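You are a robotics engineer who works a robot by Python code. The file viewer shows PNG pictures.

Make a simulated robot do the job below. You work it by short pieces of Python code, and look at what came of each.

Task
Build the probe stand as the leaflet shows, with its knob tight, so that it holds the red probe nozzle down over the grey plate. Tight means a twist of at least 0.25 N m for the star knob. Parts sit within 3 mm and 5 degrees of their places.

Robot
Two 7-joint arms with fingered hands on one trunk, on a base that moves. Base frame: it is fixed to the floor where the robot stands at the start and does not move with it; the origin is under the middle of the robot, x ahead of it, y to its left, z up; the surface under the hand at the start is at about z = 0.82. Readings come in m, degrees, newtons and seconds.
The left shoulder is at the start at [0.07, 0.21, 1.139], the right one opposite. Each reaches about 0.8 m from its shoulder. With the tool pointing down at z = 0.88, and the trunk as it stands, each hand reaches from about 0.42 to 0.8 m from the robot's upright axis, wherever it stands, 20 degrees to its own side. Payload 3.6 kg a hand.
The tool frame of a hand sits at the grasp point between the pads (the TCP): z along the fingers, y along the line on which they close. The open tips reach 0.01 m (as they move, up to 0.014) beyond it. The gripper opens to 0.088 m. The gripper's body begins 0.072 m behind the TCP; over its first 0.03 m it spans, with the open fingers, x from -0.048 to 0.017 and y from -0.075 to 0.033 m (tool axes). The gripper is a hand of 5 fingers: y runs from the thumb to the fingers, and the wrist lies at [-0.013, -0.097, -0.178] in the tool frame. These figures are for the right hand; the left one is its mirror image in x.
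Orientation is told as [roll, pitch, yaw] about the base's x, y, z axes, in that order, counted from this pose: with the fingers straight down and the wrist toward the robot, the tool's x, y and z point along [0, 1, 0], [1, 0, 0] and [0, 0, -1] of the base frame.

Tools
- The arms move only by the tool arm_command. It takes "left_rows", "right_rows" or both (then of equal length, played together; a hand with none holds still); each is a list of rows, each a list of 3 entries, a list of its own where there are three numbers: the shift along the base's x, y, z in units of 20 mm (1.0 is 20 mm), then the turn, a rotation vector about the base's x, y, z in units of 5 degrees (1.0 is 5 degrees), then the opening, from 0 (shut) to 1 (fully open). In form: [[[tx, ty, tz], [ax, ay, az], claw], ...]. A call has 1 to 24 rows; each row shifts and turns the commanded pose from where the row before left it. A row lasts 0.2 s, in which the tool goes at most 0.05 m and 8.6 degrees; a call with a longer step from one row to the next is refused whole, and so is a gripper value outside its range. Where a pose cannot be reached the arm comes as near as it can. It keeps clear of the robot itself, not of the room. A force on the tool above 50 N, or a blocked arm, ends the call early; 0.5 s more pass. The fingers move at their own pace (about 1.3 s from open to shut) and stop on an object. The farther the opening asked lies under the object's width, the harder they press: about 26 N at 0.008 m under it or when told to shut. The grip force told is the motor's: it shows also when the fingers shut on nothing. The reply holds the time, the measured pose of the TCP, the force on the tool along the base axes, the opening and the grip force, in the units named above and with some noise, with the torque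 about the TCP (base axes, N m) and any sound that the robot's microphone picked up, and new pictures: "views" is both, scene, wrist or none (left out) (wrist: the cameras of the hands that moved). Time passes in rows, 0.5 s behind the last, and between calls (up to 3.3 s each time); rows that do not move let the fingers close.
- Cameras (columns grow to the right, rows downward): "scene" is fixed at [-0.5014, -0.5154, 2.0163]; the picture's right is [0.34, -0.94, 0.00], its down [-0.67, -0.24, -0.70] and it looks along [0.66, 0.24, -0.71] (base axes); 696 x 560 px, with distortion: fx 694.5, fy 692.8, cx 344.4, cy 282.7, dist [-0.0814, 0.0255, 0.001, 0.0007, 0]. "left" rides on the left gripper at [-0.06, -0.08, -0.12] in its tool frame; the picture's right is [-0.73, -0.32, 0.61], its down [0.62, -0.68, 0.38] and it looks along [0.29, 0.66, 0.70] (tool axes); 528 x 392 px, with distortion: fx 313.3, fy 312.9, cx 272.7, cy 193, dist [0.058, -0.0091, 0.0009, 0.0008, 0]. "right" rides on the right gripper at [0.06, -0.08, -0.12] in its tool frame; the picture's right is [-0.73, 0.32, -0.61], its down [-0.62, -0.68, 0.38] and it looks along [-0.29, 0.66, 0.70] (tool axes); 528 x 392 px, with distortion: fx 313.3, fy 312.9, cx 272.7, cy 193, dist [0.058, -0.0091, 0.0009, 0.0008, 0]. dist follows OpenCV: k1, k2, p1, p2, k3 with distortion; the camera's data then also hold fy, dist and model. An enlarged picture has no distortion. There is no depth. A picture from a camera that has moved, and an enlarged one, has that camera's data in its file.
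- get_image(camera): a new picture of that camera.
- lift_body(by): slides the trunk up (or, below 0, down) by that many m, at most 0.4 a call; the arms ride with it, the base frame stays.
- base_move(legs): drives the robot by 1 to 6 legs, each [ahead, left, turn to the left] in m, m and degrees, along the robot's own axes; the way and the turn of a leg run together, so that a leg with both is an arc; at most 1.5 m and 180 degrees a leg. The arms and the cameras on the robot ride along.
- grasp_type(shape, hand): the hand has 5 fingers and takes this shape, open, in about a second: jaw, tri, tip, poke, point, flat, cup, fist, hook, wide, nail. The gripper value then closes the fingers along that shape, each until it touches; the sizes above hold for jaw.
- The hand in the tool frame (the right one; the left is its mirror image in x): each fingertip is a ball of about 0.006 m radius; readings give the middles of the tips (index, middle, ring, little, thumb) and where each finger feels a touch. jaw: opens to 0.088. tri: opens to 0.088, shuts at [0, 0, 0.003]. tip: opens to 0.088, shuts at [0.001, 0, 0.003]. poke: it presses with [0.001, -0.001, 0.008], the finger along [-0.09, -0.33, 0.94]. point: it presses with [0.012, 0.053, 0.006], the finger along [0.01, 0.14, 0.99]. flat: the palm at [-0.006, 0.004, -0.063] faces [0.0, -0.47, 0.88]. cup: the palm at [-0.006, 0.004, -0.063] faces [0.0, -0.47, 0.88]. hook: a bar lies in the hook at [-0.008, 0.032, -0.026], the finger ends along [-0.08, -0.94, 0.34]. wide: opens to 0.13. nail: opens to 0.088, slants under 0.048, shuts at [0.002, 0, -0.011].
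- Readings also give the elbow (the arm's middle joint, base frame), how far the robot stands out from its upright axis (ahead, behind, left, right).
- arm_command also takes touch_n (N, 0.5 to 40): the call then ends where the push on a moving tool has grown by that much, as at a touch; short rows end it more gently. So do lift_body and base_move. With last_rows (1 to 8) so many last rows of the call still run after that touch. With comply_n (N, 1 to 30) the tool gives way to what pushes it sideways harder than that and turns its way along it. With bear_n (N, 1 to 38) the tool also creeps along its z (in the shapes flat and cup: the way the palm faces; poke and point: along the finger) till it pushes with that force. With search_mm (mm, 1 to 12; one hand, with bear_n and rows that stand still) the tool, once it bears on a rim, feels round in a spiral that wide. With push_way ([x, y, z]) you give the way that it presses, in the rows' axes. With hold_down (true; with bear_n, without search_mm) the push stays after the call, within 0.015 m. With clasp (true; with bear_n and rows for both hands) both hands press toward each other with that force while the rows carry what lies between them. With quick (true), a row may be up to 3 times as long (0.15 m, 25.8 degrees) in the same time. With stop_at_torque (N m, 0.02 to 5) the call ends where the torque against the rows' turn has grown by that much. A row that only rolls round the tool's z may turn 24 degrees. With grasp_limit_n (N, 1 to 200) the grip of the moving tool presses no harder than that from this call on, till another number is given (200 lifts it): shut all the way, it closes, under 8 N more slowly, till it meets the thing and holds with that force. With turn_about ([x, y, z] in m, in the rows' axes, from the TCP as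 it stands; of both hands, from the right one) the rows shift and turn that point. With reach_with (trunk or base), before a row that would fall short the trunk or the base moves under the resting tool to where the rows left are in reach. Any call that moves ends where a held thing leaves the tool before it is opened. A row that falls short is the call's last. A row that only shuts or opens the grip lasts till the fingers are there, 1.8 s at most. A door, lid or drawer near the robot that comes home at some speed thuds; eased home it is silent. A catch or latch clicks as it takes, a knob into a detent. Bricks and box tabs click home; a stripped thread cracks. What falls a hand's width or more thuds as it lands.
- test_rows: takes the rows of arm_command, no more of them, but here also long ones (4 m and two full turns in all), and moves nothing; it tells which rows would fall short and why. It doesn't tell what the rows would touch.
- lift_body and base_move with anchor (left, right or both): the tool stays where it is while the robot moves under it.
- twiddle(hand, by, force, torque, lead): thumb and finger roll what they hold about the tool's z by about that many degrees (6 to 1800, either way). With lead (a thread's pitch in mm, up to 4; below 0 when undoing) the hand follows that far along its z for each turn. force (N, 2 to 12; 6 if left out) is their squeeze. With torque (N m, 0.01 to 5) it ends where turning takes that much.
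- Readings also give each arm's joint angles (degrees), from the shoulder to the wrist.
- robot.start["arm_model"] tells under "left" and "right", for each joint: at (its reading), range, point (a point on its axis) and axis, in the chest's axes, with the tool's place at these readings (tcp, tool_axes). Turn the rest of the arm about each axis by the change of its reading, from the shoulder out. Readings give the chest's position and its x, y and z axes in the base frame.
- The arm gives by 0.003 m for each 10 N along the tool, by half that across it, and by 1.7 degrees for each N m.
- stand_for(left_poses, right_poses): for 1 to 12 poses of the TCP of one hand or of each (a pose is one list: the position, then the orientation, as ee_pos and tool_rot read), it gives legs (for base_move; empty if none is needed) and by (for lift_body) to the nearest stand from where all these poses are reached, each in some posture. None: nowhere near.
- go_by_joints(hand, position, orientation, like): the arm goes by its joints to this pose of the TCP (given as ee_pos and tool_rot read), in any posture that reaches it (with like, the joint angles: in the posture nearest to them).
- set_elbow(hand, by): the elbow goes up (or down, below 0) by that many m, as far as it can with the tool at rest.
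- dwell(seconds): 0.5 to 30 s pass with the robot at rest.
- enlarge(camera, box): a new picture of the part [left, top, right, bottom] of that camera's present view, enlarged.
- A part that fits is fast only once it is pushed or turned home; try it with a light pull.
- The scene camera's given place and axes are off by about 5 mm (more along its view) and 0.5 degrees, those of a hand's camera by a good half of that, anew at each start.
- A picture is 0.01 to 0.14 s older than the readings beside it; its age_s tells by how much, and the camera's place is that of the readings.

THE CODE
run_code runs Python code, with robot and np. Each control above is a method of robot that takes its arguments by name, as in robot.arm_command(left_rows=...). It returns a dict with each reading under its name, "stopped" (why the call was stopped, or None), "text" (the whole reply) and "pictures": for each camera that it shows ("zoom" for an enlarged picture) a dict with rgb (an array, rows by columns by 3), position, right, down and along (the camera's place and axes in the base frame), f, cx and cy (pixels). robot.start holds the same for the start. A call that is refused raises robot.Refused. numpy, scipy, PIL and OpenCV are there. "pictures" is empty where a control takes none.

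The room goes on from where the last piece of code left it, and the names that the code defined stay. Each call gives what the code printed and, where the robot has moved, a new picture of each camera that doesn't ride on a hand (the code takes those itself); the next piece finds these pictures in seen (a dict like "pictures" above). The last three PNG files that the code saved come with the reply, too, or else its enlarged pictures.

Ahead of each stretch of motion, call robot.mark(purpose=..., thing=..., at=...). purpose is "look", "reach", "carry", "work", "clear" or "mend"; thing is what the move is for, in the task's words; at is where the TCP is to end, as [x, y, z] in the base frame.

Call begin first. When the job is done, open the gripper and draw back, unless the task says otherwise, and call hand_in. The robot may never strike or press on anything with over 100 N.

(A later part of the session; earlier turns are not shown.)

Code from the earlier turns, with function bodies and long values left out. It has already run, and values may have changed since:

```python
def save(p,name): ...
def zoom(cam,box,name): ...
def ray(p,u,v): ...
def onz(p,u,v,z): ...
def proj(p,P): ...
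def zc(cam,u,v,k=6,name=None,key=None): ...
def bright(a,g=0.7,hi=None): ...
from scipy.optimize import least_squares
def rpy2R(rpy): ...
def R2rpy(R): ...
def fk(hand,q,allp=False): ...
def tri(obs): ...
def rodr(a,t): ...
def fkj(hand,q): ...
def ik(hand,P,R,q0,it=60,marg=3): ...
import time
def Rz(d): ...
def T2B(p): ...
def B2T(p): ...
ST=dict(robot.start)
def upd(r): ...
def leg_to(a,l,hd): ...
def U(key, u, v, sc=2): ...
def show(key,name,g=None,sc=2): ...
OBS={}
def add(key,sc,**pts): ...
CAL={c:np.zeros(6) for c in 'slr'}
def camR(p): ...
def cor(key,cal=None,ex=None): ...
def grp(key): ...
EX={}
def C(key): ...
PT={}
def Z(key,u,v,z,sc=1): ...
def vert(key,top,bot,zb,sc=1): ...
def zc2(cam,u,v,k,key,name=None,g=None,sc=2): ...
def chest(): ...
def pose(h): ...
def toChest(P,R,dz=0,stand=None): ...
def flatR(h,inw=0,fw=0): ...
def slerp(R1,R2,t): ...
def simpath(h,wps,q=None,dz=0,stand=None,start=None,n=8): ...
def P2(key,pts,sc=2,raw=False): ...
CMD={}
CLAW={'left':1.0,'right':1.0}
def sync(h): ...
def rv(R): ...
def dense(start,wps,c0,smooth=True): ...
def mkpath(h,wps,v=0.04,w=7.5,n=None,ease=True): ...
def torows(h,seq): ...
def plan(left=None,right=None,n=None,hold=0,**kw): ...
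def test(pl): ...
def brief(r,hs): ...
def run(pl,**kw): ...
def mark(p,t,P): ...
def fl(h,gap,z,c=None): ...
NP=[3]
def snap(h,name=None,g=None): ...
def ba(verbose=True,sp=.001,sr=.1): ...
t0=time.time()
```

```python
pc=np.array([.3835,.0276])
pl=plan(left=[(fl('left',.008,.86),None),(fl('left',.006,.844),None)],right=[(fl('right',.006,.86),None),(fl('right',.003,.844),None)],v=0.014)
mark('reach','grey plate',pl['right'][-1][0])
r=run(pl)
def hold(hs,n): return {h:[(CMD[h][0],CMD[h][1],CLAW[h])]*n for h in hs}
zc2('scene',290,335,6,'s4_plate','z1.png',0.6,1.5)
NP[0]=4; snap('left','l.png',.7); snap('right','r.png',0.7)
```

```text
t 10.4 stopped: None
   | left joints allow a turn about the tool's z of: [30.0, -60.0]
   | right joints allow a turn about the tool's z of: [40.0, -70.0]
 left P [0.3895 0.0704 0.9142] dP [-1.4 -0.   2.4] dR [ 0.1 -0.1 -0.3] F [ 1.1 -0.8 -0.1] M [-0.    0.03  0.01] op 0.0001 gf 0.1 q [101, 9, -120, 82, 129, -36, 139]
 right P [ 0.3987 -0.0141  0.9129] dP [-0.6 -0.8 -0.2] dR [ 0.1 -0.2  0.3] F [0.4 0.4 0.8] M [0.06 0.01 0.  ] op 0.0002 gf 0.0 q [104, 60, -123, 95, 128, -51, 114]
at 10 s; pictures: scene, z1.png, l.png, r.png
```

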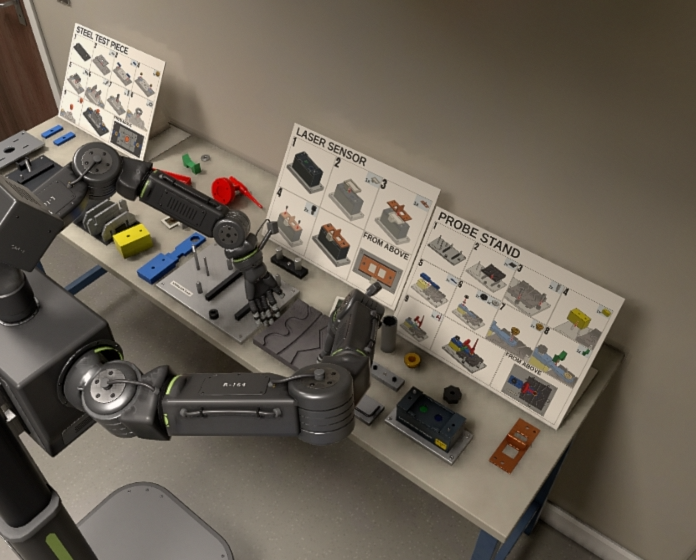

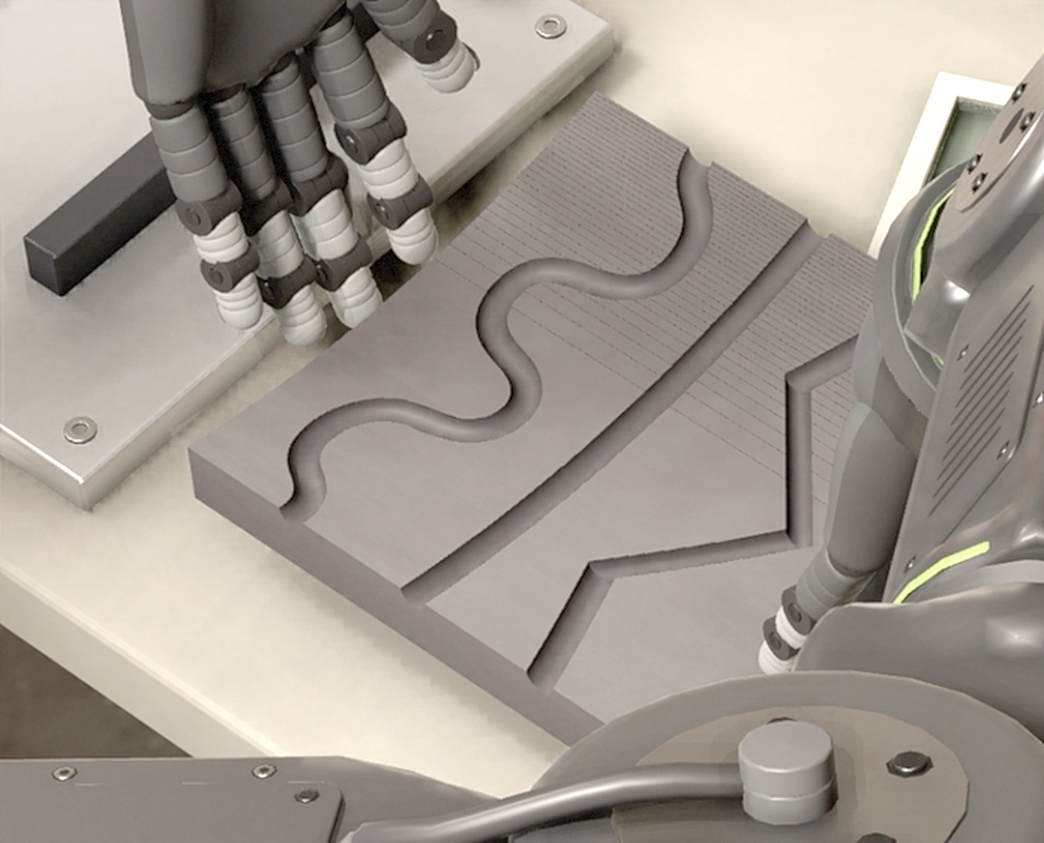

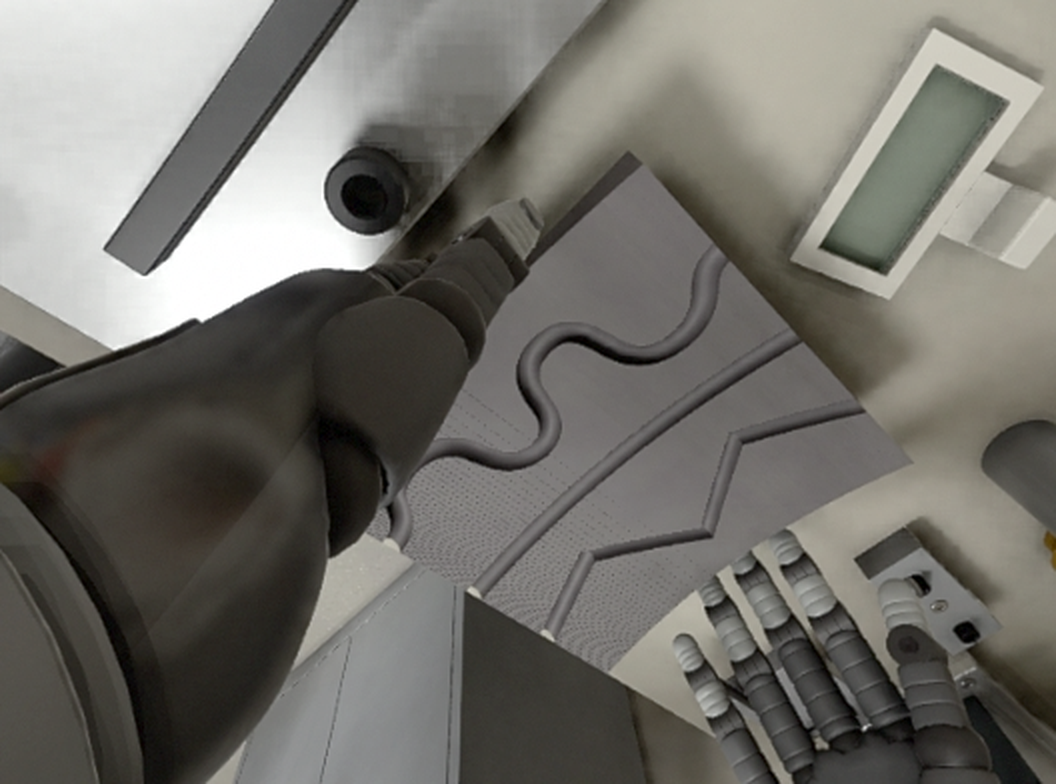

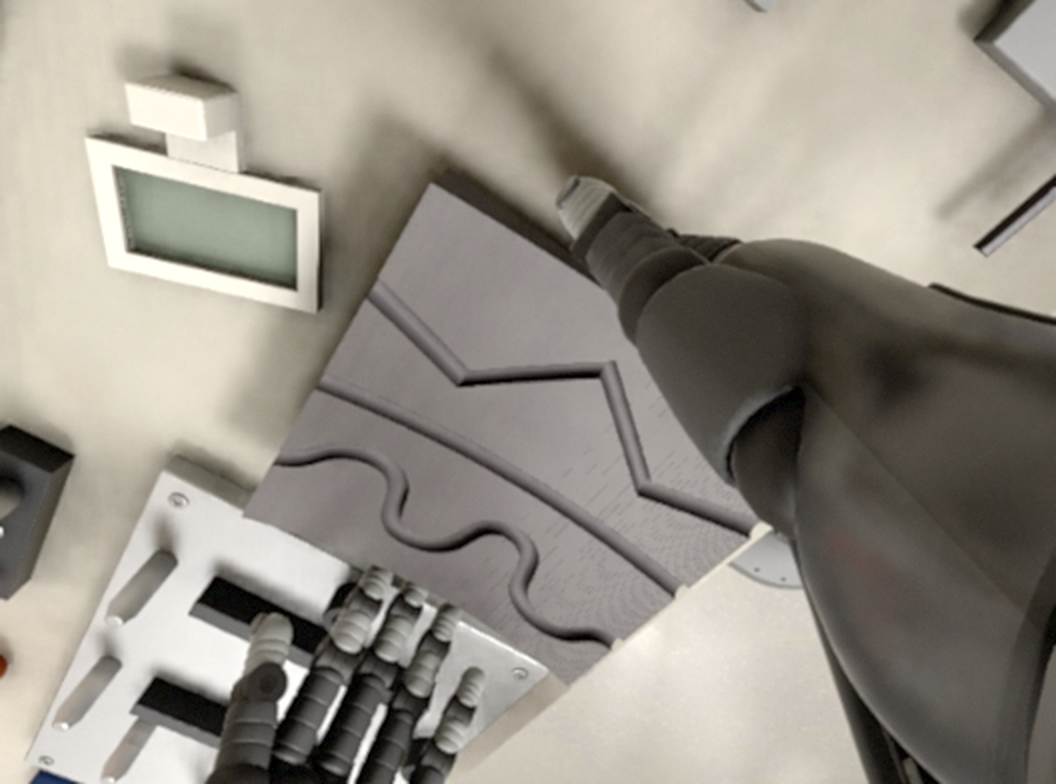

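```python
mid=np.array([.3835,.0276,.845])
TA=list(map(float,T2B(mid-CMD['right'][0])))
pl=hold(['left','right'],7)
pl['left']=[(p+[0.0005,0,-.0015],R,c) for p,R,c in pl['left']]
r=run(pl,clasp=True,bear_n=12,turn_about=TA)
print(r['text'])
zc2('scene',290,335,6,'s4_plate','z1.png',0.6,1.5)
```

```text
t 12.4 stopped: None
   | left_mean force: [2.06, 4.66, 0.18]
   | left_touch: [[-0.0099, 0.0813, -0.0206], [0.0089, 0.0836, -0.0209], [0.0278, 0.0827, -0.0202], -, -]
   | right_mean force: [-2.13, -4.62, 0.13]
   | right_touch: [[0.0089, 0.0788, -0.0186], [-0.0089, 0.0845, -0.0193], [-0.0278, 0.0839, -0.0214], -, -]
   | left joints allow a turn about the tool's z of: [30.0, -60.0]
   | right joints allow a turn about the tool's z of: [50.0, -180.0]
 left P [0.3926 0.0558 0.9111] dP [  1.2 -14.7   0.8] dR [ 1.2 -0.1 -0.6] F [-0.1  5.9 -1.6] M [ 0.43 -0.01 -0.11] op 0.0808 gf 0.0 q [101, 6, -119, 79, 129, -38, 140]
 right P [0.3975 0.0005 0.9111] dP [-1.8 13.8 -2. ] dR [-1.   0.   0.1] F [ 0.2 -6.7 -0.7] M [-0.36  0.02  0.14] op 0.0807 gf 0.1 q [105, 59, -123, 97, 126, -49, 118]
clock: 12.4
left_ee_pos: [0.3894, -0.0751, 0.9111]
left_tool_rot: [-0.2, 68.7, 68.7]
left_force: [1.8, 5.6, -1.6]
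left_mean force: [2.06, 4.66, 0.18]
left_torque: [0.4, -0.15, -0.11]
left_opening: 0.0808
left_grasp_force: 0.0
left_shape: flat
left_fingertips: [[-0.0101, 0.0826, -0.0241], [0.0091, 0.0908, -0.0202], [0.0288, 0.0842, -0.024], [0.0462, 0.0618, -0.0275], [-0.0342, 0.0478, -0.0398]]
left_touch: [[-0.0099, 0.0813, -0.0206], [0.0089, 0.0836, -0.0209], [0.0278, 0.0827, -0.0202], -, -]
left_joint angles: [100.7, 6.4, -119.4, 79.0, 129.2, -37.9, 139.6]
left_elbow: [0.3693, 0.3173, 1.1832]
right_ee_pos: [0.376, -0.1289, 0.9111]
right_tool_rot: [0.4, 68.9, -117.5]
right_force: [-2.0, -6.4, -0.7]
right_mean force: [-2.13, -4.62, 0.13]
right_torque: [-0.33, 0.14, 0.14]
right_opening: 0.0807
right_grasp_force: 0.1
right_shape: flat
right_fingertips: [[0.0105, 0.0809, -0.023], [-0.0082, 0.0917, -0.0186], [-0.0281, 0.0849, -0.0255], [-0.0461, 0.0641, -0.0311], [0.0338, 0.0469, -0.0387]]
right_touch: [[0.0089, 0.0788, -0.0186], [-0.0089, 0.0845, -0.0193], [-0.0278, 0.0839, -0.0214], -, -]
right_joint angles: [104.9, 58.8, -123.3, 97.0, 125.5, -49.3, 117.9]
right_elbow: [0.0269, -0.2815, 1.1718]
left joints allow a turn about the tool's z of: [30.0, -60.0]
right joints allow a turn about the tool's z of: [50.0, -180.0]
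trunk travel left (down, up): [-0.675, 0.265]
robot x, y, heading: [-0.0571, 0.2331, -18.9]
stands out: [0.602, 0.267, 0.29, 0.536]
chest position: [-0.0526, 0.2288, 1.1392]
chest axes: [[0.946, -0.324, -0.0035], [0.324, 0.946, 0.0014], [0.0028, -0.0025, 1.0]]
at 12 s; pictures: scene, z1.png
```

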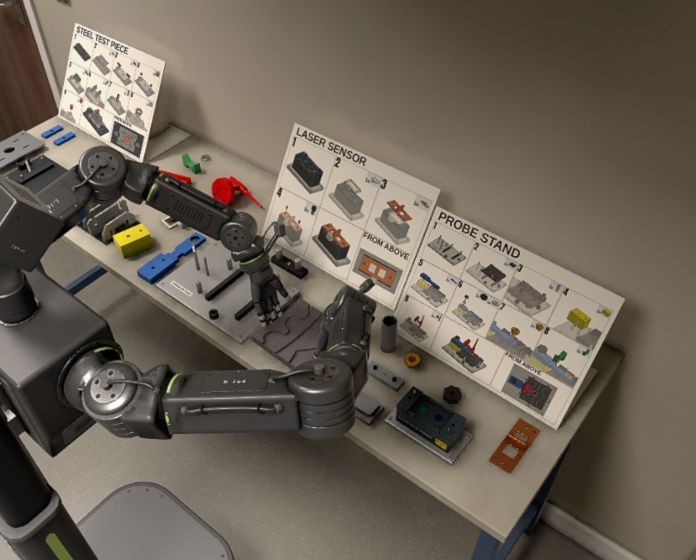

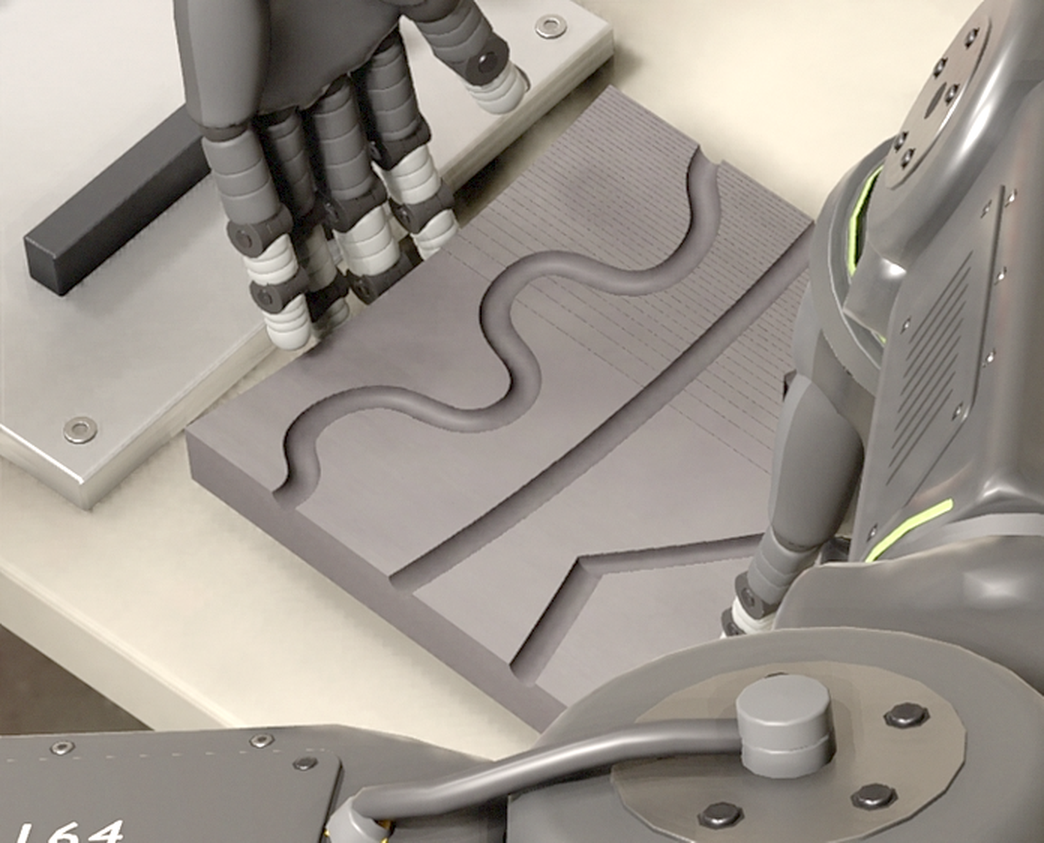

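```python
zc2('left',370,300,3,'l5_f','z1.png',0.6); zc2('right',200,310,3,'r5_f','z2.png',0.6)
NP[0]=5; snap('right','z3.png',.7); snap('left')
for h in ('left','right'):
    P,R=pose(h); print(h,'tips\n',P+np.array(ST[h+'_fingertips'])@R.T,'\ntouch\n',P+np.array([t for t in ST[h+'_touch'] if t is not None and len(t)==3])@R.T)
```

```text
left tips
 [[0.4047 0.1078 0.8429]
 [0.3855 0.1079 0.8338]
 [0.3659 0.1097 0.8413]
 [0.3483 0.1055 0.8635]
 [0.4289 0.1089 0.8811]] 
touch
 [[0.4044 0.1041 0.8428]
 [0.3857 0.1059 0.8408]
 [0.3667 0.1056 0.8414]]
right tips
 [[ 0.4002 -0.0511  0.8439]
 [ 0.3818 -0.048   0.8322]
 [ 0.3615 -0.0489  0.841 ]
 [ 0.344  -0.0438  0.8624]
 [ 0.4228 -0.057   0.8814]] 
touch
 [[ 0.3994 -0.046   0.8443]
 [ 0.3814 -0.046   0.8392]
 [ 0.3625 -0.0448  0.8405]]
at 12 s; pictures: z1.png, z2.png, z3.png
```

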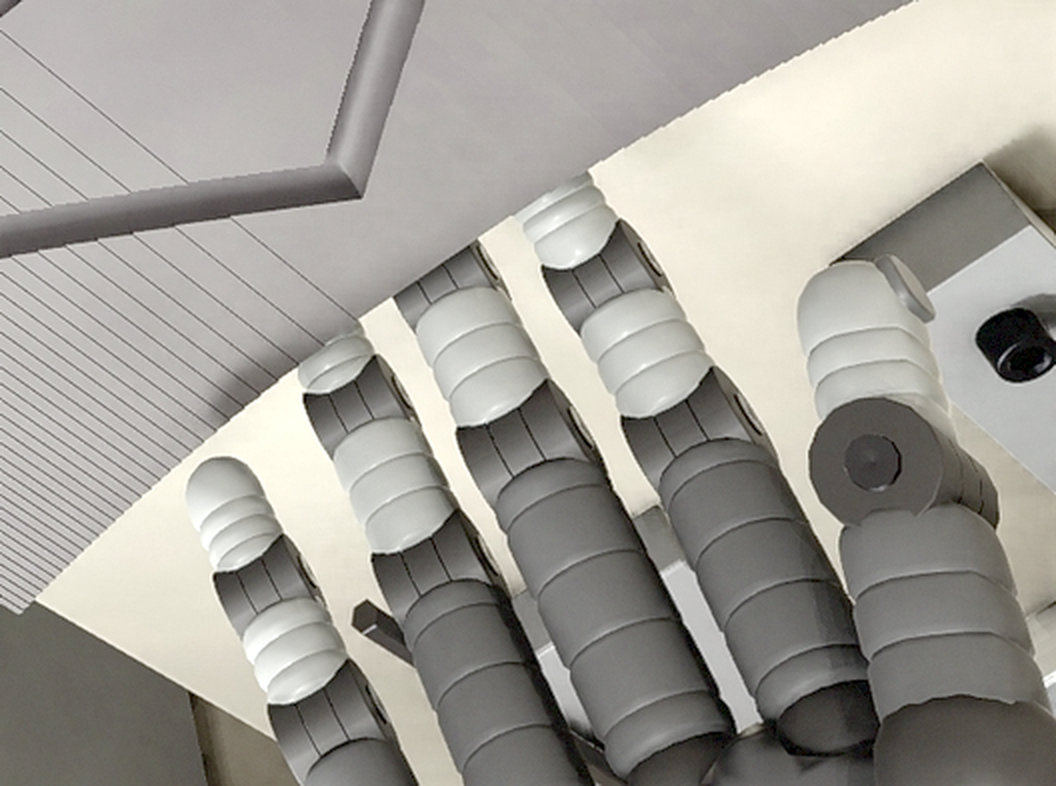

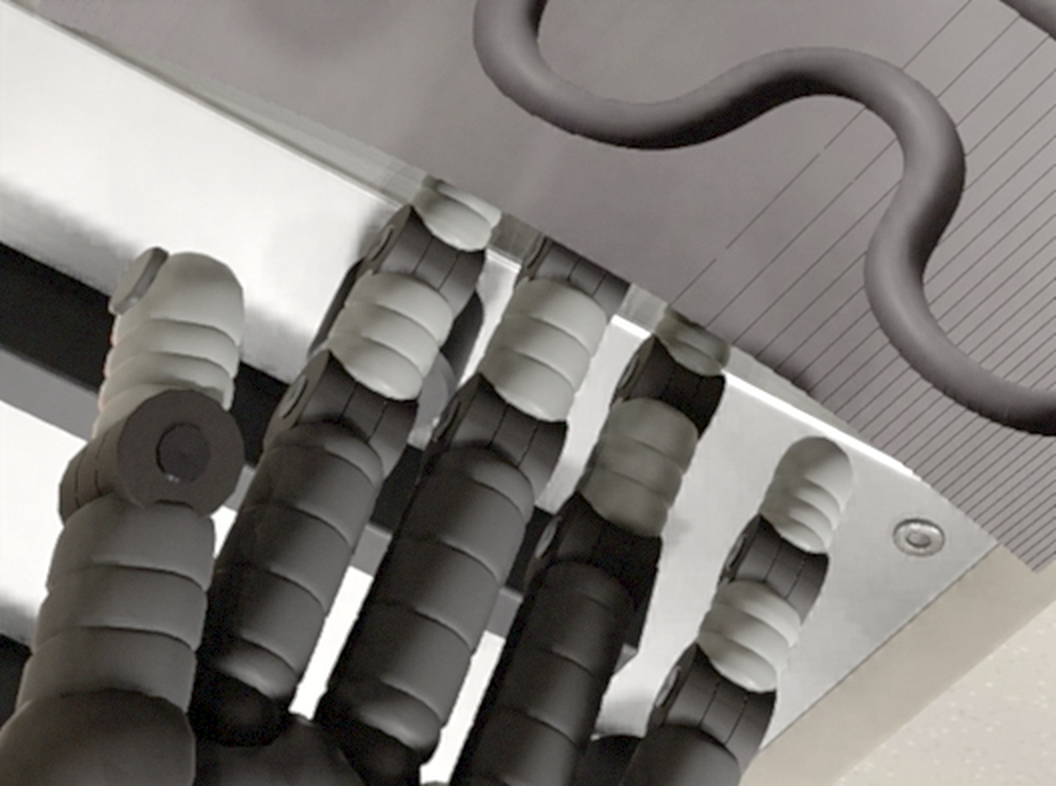

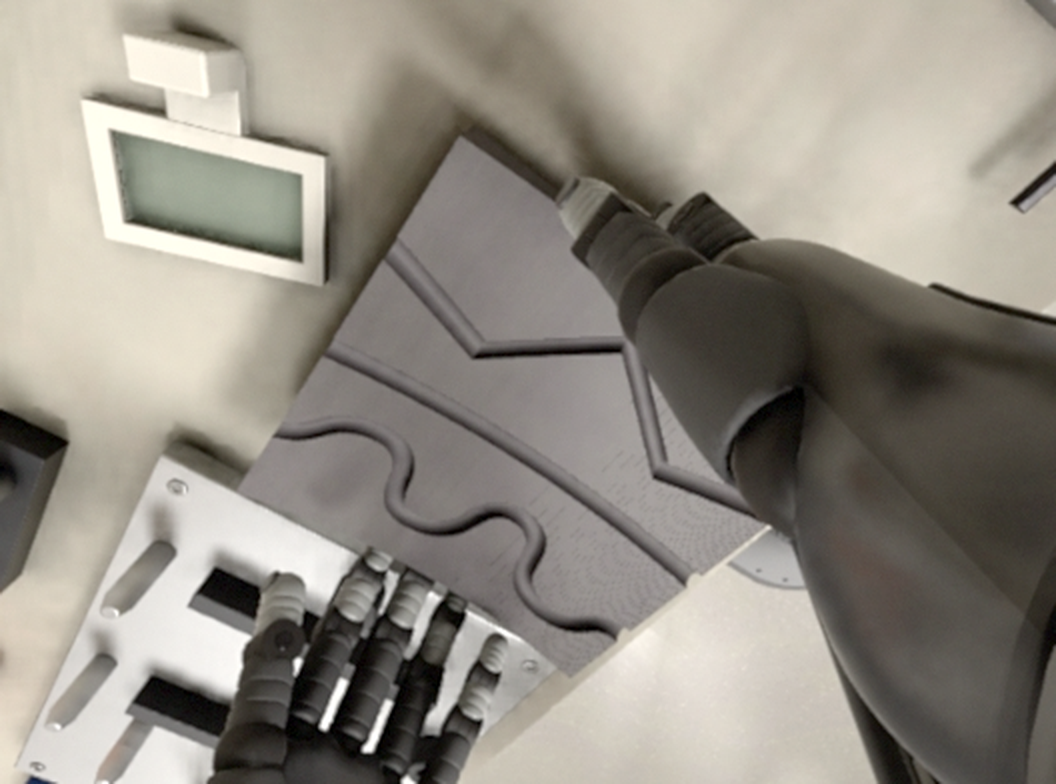

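```python
def both(deltas,rots=None,**kw):
    rows=[[list(map(float,T2B(d)/.02)),list(map(float,T2B(rots[i] if rots is not None else [0,0,0])/5)),1.0] for i,d in enumerate(deltas)]
    r=upd(robot.arm_command(left_rows=rows,right_rows=rows,**kw))
    for h in ('left','right'): sync(h)
    brief(r,['left','right']); return r
def tips():
    for h in ('left','right'):
        P,R=pose(h); print(h,'tips',(P+np.array(ST[h+'_fingertips'])@R.T).round(4).tolist())
for h in ('left','right'): sync(h)
TA=list(map(float,T2B(np.array([.3835,.029,.845])-CMD['right'][0])))
mark('carry','grey plate',CMD['right'][0]+[0,.19,.009])
r=both([[0,0,0]]*3+[[0,0,z] for z in (.002,.004,.006,.008,.008,.004)]+[[0,0,0]]*2,clasp=True,bear_n=9,turn_about=TA)
tips()
zc2('scene',285,325,5,'s6_plate','z1.png',0.6,1.5)
NP[0]=6; snap('right','z3.png',.7); snap('left','z2.png',.7)
```

```text
t 15.2 stopped: None
   | left_mean force: [4.94, 10.69, -0.93]
   | left_touch: [[-0.0105, 0.078, -0.0165], [0.0093, 0.0816, -0.0151], [0.0272, 0.0797, -0.0161], -, -]
   | right_mean force: [-4.69, -10.81, -0.79]
   | right_touch: [[0.0085, 0.0781, -0.0155], [-0.0088, 0.0821, -0.0162], [-0.0276, 0.0807, -0.0188], -, -]
   | left joints allow a turn about the tool's z of: [30.0, -60.0]
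   | right joints allow a turn about the tool's z of: [50.0, -180.0]
 left P [0.3928 0.0594 0.9419] dP [0. 0. 0.] dR [0. 0. 0.] F [ 0.8 11.1 -1. ] M [ 0.72 -0.05 -0.14] op 0.0808 gf 0.1 q [104, 8, -118, 81, 130, -41, 141]
 right P [ 0.3963 -0.0049  0.9448] dP [0. 0. 0.] dR [0. 0. 0.] F [ -0.3 -11.2  -1.6] M [-0.69  0.02  0.23] op 0.0807 gf 0.0 q [109, 60, -122, 98, 125, -54, 120]
left tips [[0.4044, 0.1073, 0.8753], [0.3852, 0.1057, 0.8665], [0.3674, 0.108, 0.8732], [0.349, 0.1118, 0.8943], [0.4288, 0.1129, 0.9123]]
right tips [[0.3999, -0.0531, 0.8767], [0.381, -0.0493, 0.8684], [0.3619, -0.0493, 0.8761], [0.343, -0.0498, 0.8963], [0.4228, -0.0628, 0.9151]]
at 15 s; pictures: scene, z1.png, z3.png, z2.png
```

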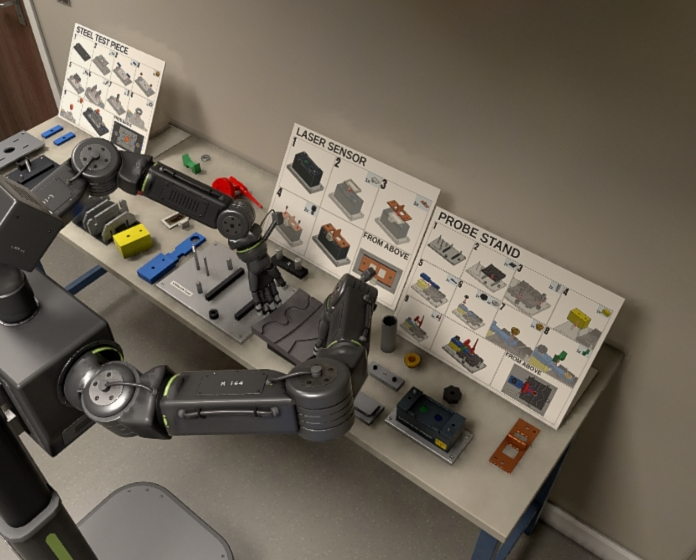

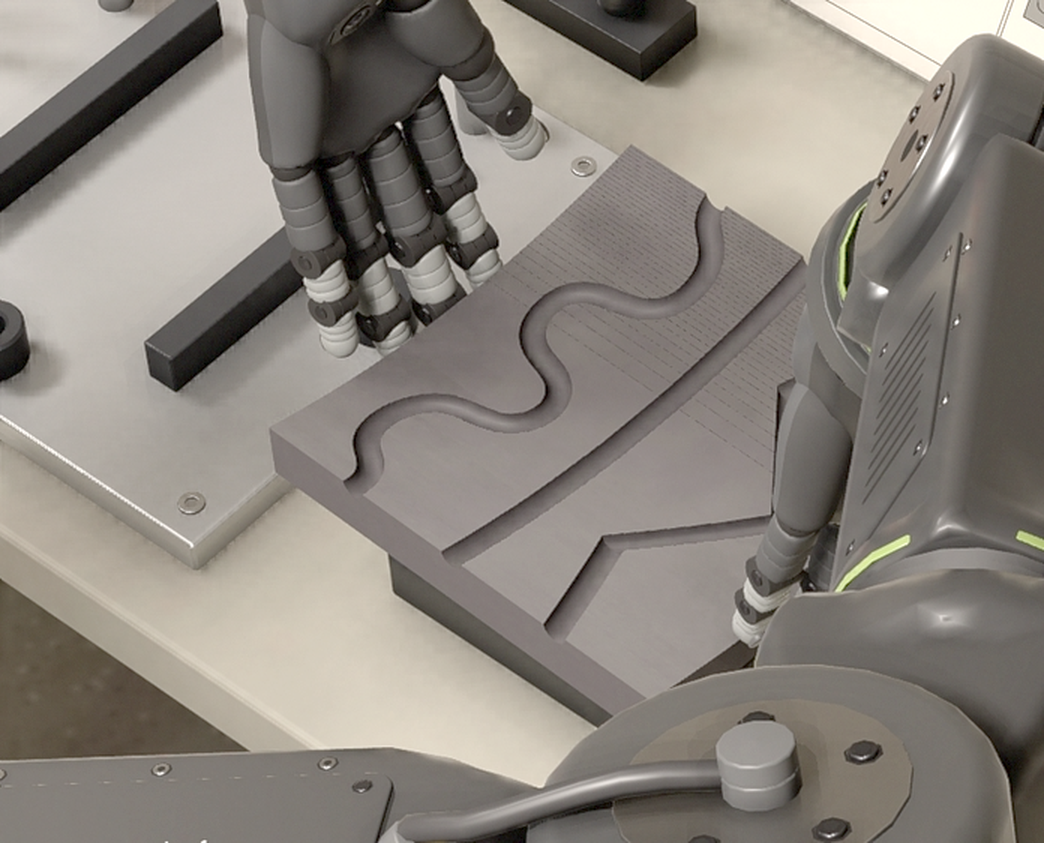

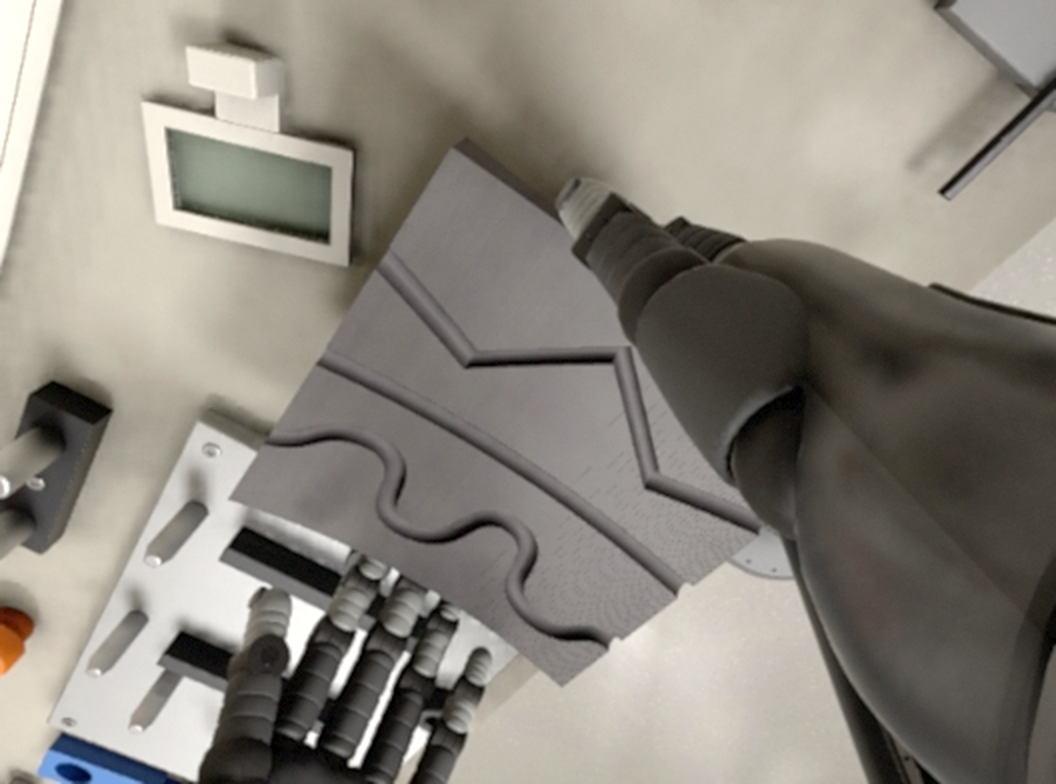

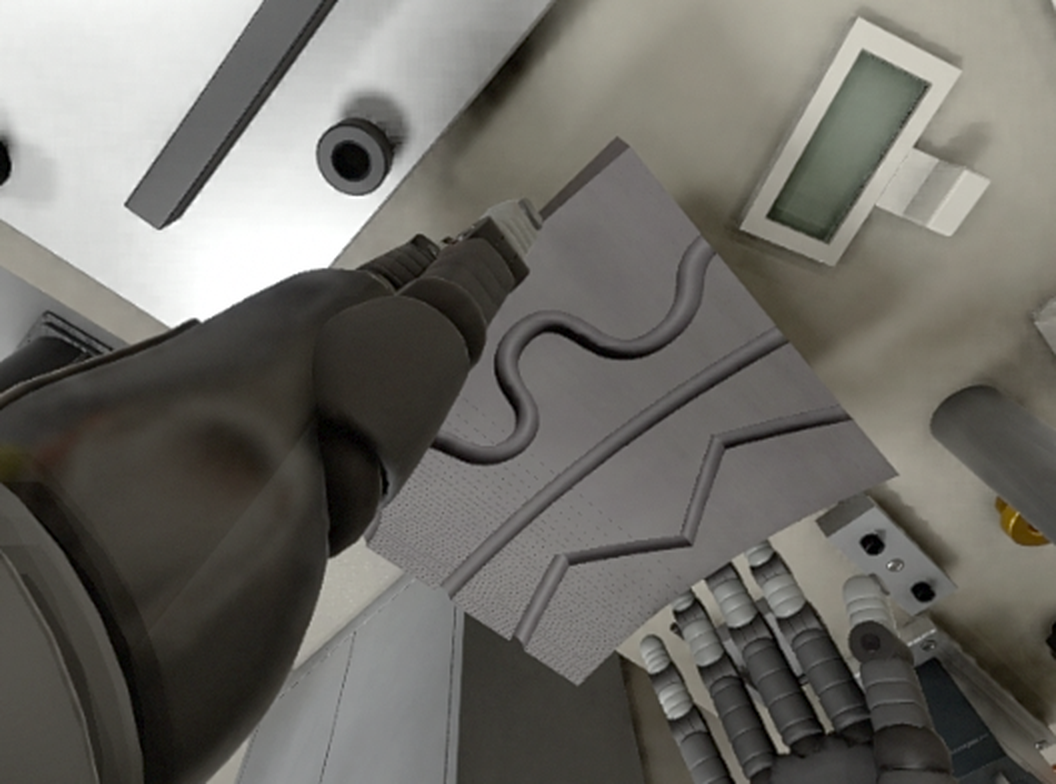

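```python
def T3(*obs):
    X,res=tri([(C(k),(u+.5)/sc-.5,(v+.5)/sc-.5) for k,u,v,sc in obs]); return B2T(X).round(4),[float(x) for x in res]
print('FL',T3(('l6_full',628,148,2),('r6_full',231,497,2),('s6_plate',631,145,1.5)))
print('FR',T3(('l6_full',899,475,2),('r6_full',452,147,2)))
print('NL',T3(('l6_full',366,540,2),('r6_full',562,686,2),('s6_plate',270,430,1.5)))
print('NR',Z('l6_full',578,685,.893,2))
print('rail1',Z('s1_base',274,282,.849),Z('s1_base',292,293,.849),Z('s0_pins',218,502,.849,1.5),Z('s0_pins',248,519,.849,1.5),Z('r3_a',482,613,.849,2),Z('r3_a',494,594,.849,2))
print('rail2',Z('r3_a',616,384,.849,2),Z('r3_a',633,357,.849,2))
print('pL1',Z('s1_base',240,215,.8678))
c=Z('l3_a',910,405,.8484,2)
for uv in [(836,400),(985,410),(866,403),(952,407),(875,403),(944,407)]: print(np.linalg.norm(Z('l3_a',*uv,.8484,2)-c).round(4))
```

```text
FL (array([0.4623, 0.1008, 0.891 ]), [0.1, 0.2, 0.2])
FR (array([ 0.4572, -0.0497,  0.892 ]), [0.0, 0.0])
NL (array([0.3169, 0.0879, 0.9054]), [14.5, 6.0, 15.0])
NR [ 0.3066 -0.0445  0.893 ]
rail1 [0.3372 0.2844 0.849 ] [0.3376 0.2727 0.849 ] [0.4559 0.2852 0.849 ] [0.4563 0.2744 0.849 ] [0.4556 0.2858 0.849 ] [0.4555 0.2767 0.849 ]
rail2 [0.4568 0.1898 0.849 ] [0.4567 0.1798 0.849 ]
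pL1 [0.3464 0.3134 0.8678]
0.0106
0.0109
0.0063
0.0061
0.005
0.0049
at 15 s; pictures: none, as the robot has not moved
```

```python
TA=list(map(float,T2B(np.array([.3845,.028,.878])-CMD['right'][0])))
w=np.array([.3,.7,1,1,1,1,1,.7,.35,.1,0,0,0,0]); w/=w.sum()
wz=np.array([0,0,0,0,0,0,0,0,0,.4,1,1,.7,.3]); wz/=wz.sum()
D=[np.array([-.003,.1885,0])*a+np.array([0,0,-.0222])*b for a,b in zip(w,wz)]+[np.zeros(3)]*2
RR=[[0,0,2.4*a] for a in w]+[[0,0,0]]*2
r=both(D,RR,clasp=True,bear_n=9,turn_about=TA)
tips()
zc2('scene',240,295,5,'s7_plate','z1.png',0.6,1.5)
NP[0]=7; snap('right','z3.png',.7); snap('left','z2.png',.7)
```

```text
t 19.0 stopped: None
   | left_mean force: [0.16, 0.31, 0.18]
   | right_mean force: [-0.43, -1.32, 0.19]
   | right_touch: [[0.0104, 0.0796, -0.0173], [-0.0076, 0.086, -0.0136], -, -, -]
   | left joints allow a turn about the tool's z of: [200.0, -60.0]
   | right joints allow a turn about the tool's z of: [80.0, -110.0]
 left P [0.387  0.2543 0.9219] dP [0. 0. 0.] dR [0. 0. 0.] F [ 0.3 -0.6  0.4] M [ 0.03 -0.03  0.02] op 0.0001 gf 0.0 q [103, 40, -119, 99, 124, -44, 130]
 right P [0.3969 0.1825 0.9223] dP [0. 0. 0.] dR [0. 0. 0.] F [ 0.1 -2.6 -0.2] M [-0.11  0.01  0.01] op 0.0 gf 0.0 q [103, 36, -119, 99, 118, -39, 143]
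left tips [[0.3965, 0.2988, 0.8539], [0.3769, 0.2979, 0.8454], [0.3581, 0.3011, 0.8525], [0.3401, 0.306, 0.8726], [0.4205, 0.3086, 0.8908]]
right tips [[0.4012, 0.1318, 0.8541], [0.3831, 0.1363, 0.8435], [0.3645, 0.1367, 0.8518], [0.3453, 0.1363, 0.8732], [0.4256, 0.1261, 0.8917]]
at 19 s; pictures: scene, z1.png, z3.png, z2.png
```

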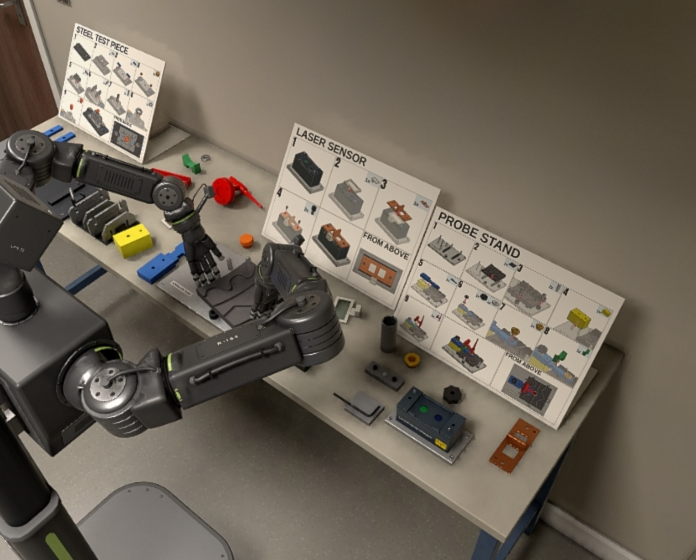

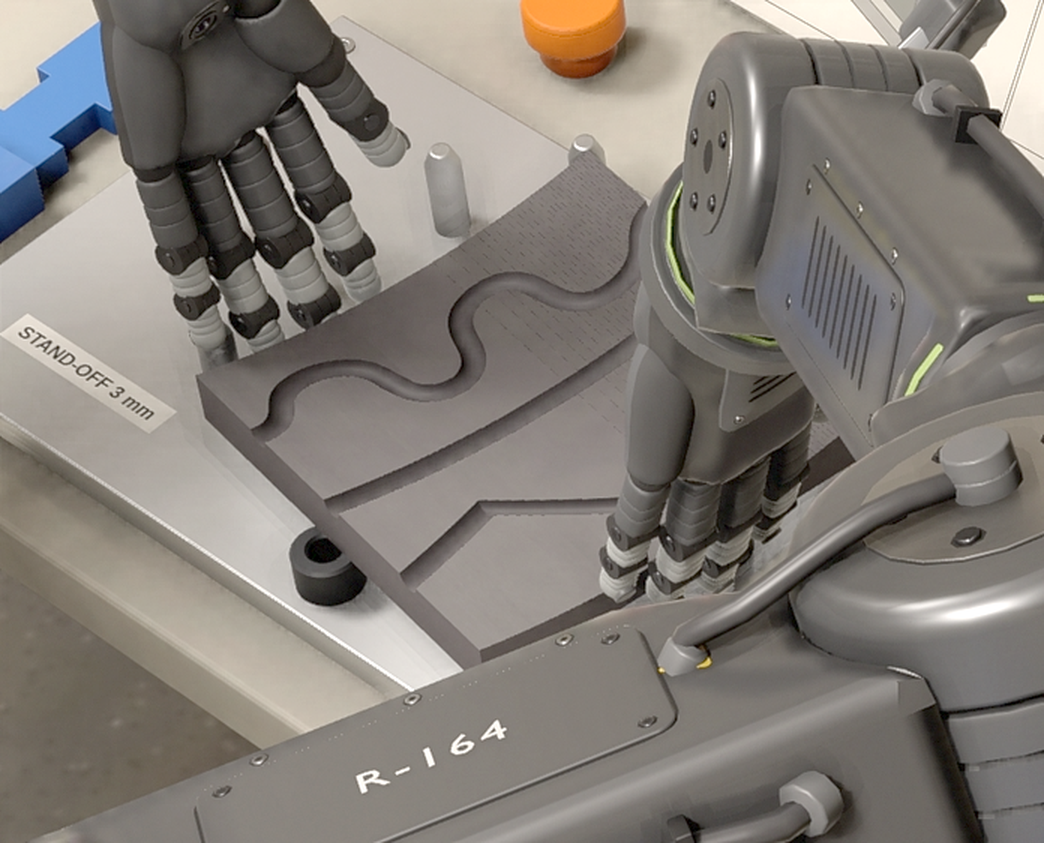

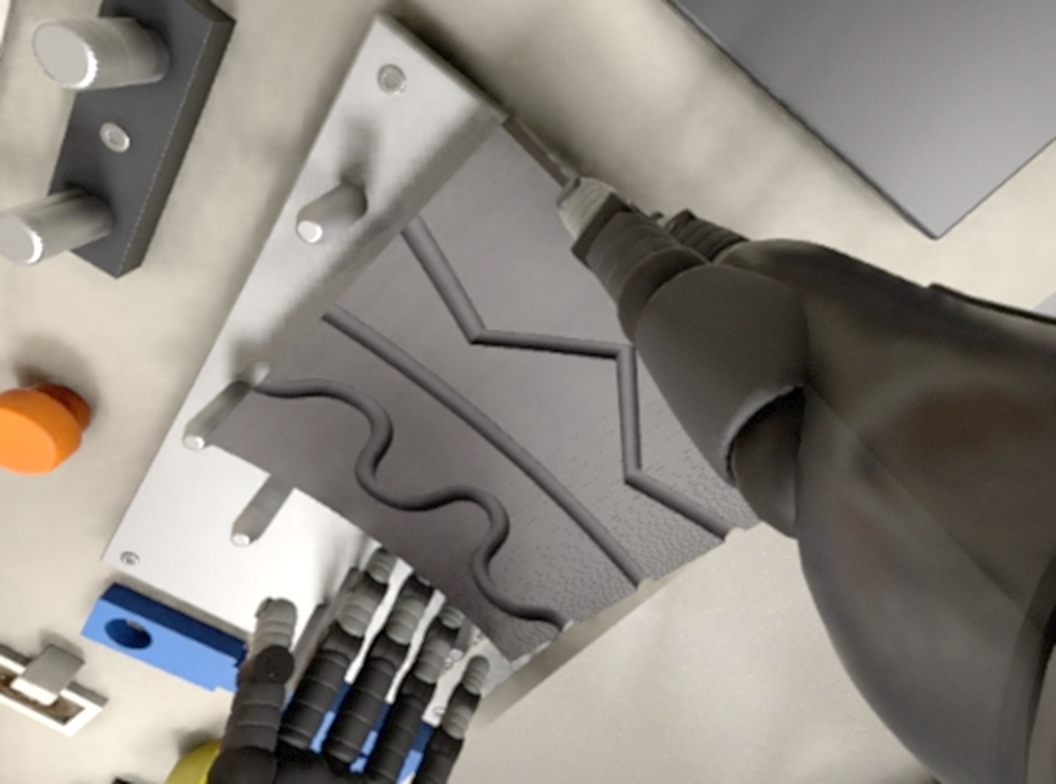

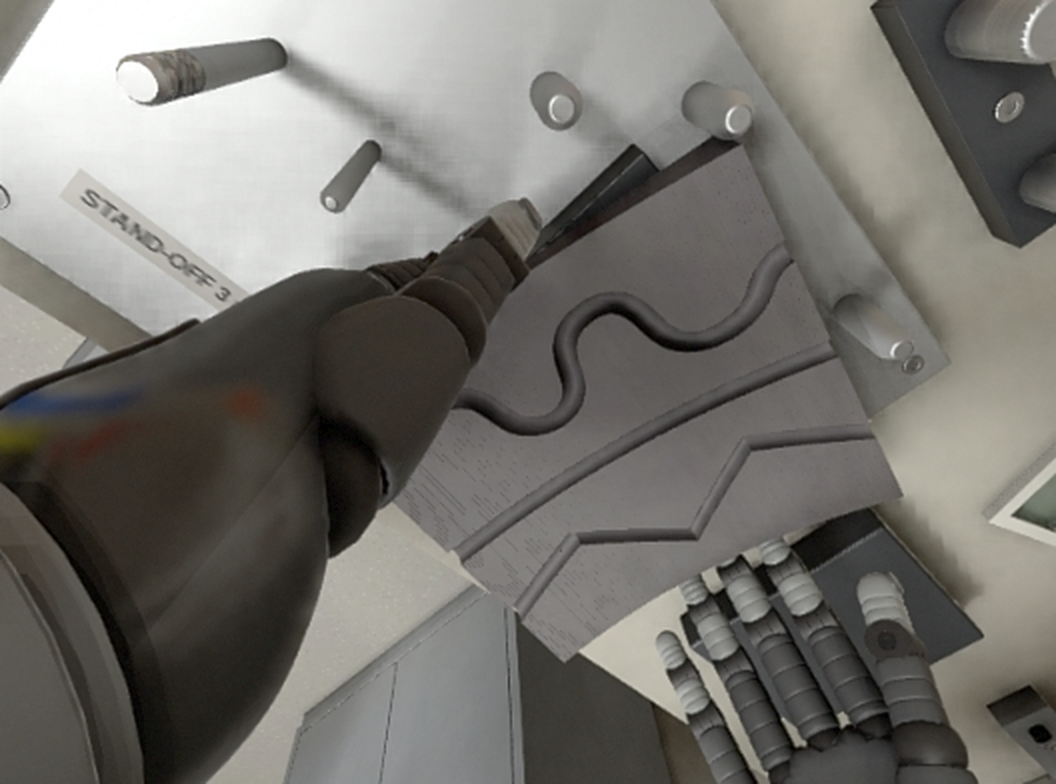

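```python
print(r['text'])
print('FL',T3(('l7_full',742,146,2),('r7_full',207,443,2),('s7_plate',591,152,1.5)))
print('FR',T3(('l7_full',902,495,2),('r7_full',503,122,2)))
print('NL',T3(('r7_full',512,661,2),('s7_plate',196,376,1.5)))
print('NR',T3(('l7_full',565,661,2),('s7_plate',480,651,1.5)))
zc2('left',300,110,2.4,'l7_a','z1.png',.7)
zc2('left',130,70,2.4,'l7_b','z2.png',.7)
zc2('right',130,100,2,'r7_a','z3.png',.7)
```

```text
clock: 19.0
left_ee_pos: [0.4487, 0.1145, 0.9219]
left_tool_rot: [0.4, 69.7, 72.0]
left_force: [0.1, -0.7, 0.4]
left_mean force: [0.16, 0.31, 0.18]
left_torque: [0.02, -0.04, 0.02]
left_opening: 0.0001
left_grasp_force: 0.0
left_shape: flat
left_fingertips: [[-0.0102, 0.0791, -0.018], [0.0094, 0.0869, -0.0144], [0.0282, 0.0815, -0.02], [0.0462, 0.0644, -0.0318], [-0.0342, 0.0478, -0.0398]]
left_joint angles: [102.7, 40.4, -119.0, 98.7, 123.6, -43.7, 129.5]
left_elbow: [0.3694, 0.4975, 1.1779]
right_ee_pos: [0.4347, 0.0433, 0.9223]
right_tool_rot: [0.2, 69.4, -115.3]
right_force: [-0.8, -2.5, -0.2]
right_mean force: [-0.43, -1.32, 0.19]
right_torque: [-0.1, 0.05, 0.01]
right_opening: 0.0
right_grasp_force: 0.0
right_shape: flat
right_fingertips: [[0.0099, 0.0814, -0.0227], [-0.0086, 0.0904, -0.0167], [-0.0271, 0.0833, -0.0212], [-0.0461, 0.0641, -0.0311], [0.0348, 0.0472, -0.0386]]
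right_touch: [[0.0104, 0.0796, -0.0173], [-0.0076, 0.086, -0.0136], -, -, -]
right_joint angles: [102.9, 35.7, -118.9, 99.2, 117.7, -39.0, 143.4]
right_elbow: [0.1353, -0.2225, 1.1825]
left joints allow a turn about the tool's z of: [200.0, -60.0]
right joints allow a turn about the tool's z of: [80.0, -110.0]
trunk travel left (down, up): [-0.675, 0.265]
robot x, y, heading: [-0.0571, 0.2331, -18.9]
stands out: [0.593, 0.267, 0.466, 0.444]
chest position: [-0.0518, 0.2296, 1.1394]
chest axes: [[0.946, -0.3241, -0.0033], [0.3241, 0.946, 0.0], [0.0031, -0.0011, 1.0]]
FL (array([0.4756, 0.2754, 0.8684]), [0.3, 0.8, 0.9])
FR (array([0.4522, 0.1268, 0.8668]), [0.6, 0.6])
NL (array([0.3278, 0.2997, 0.8679]), [0.1, 0.1])
NR (array([0.3038, 0.1519, 0.868 ]), [0.3, 0.3])
at 19 s; pictures: z1.png, z2.png, z3.png
```

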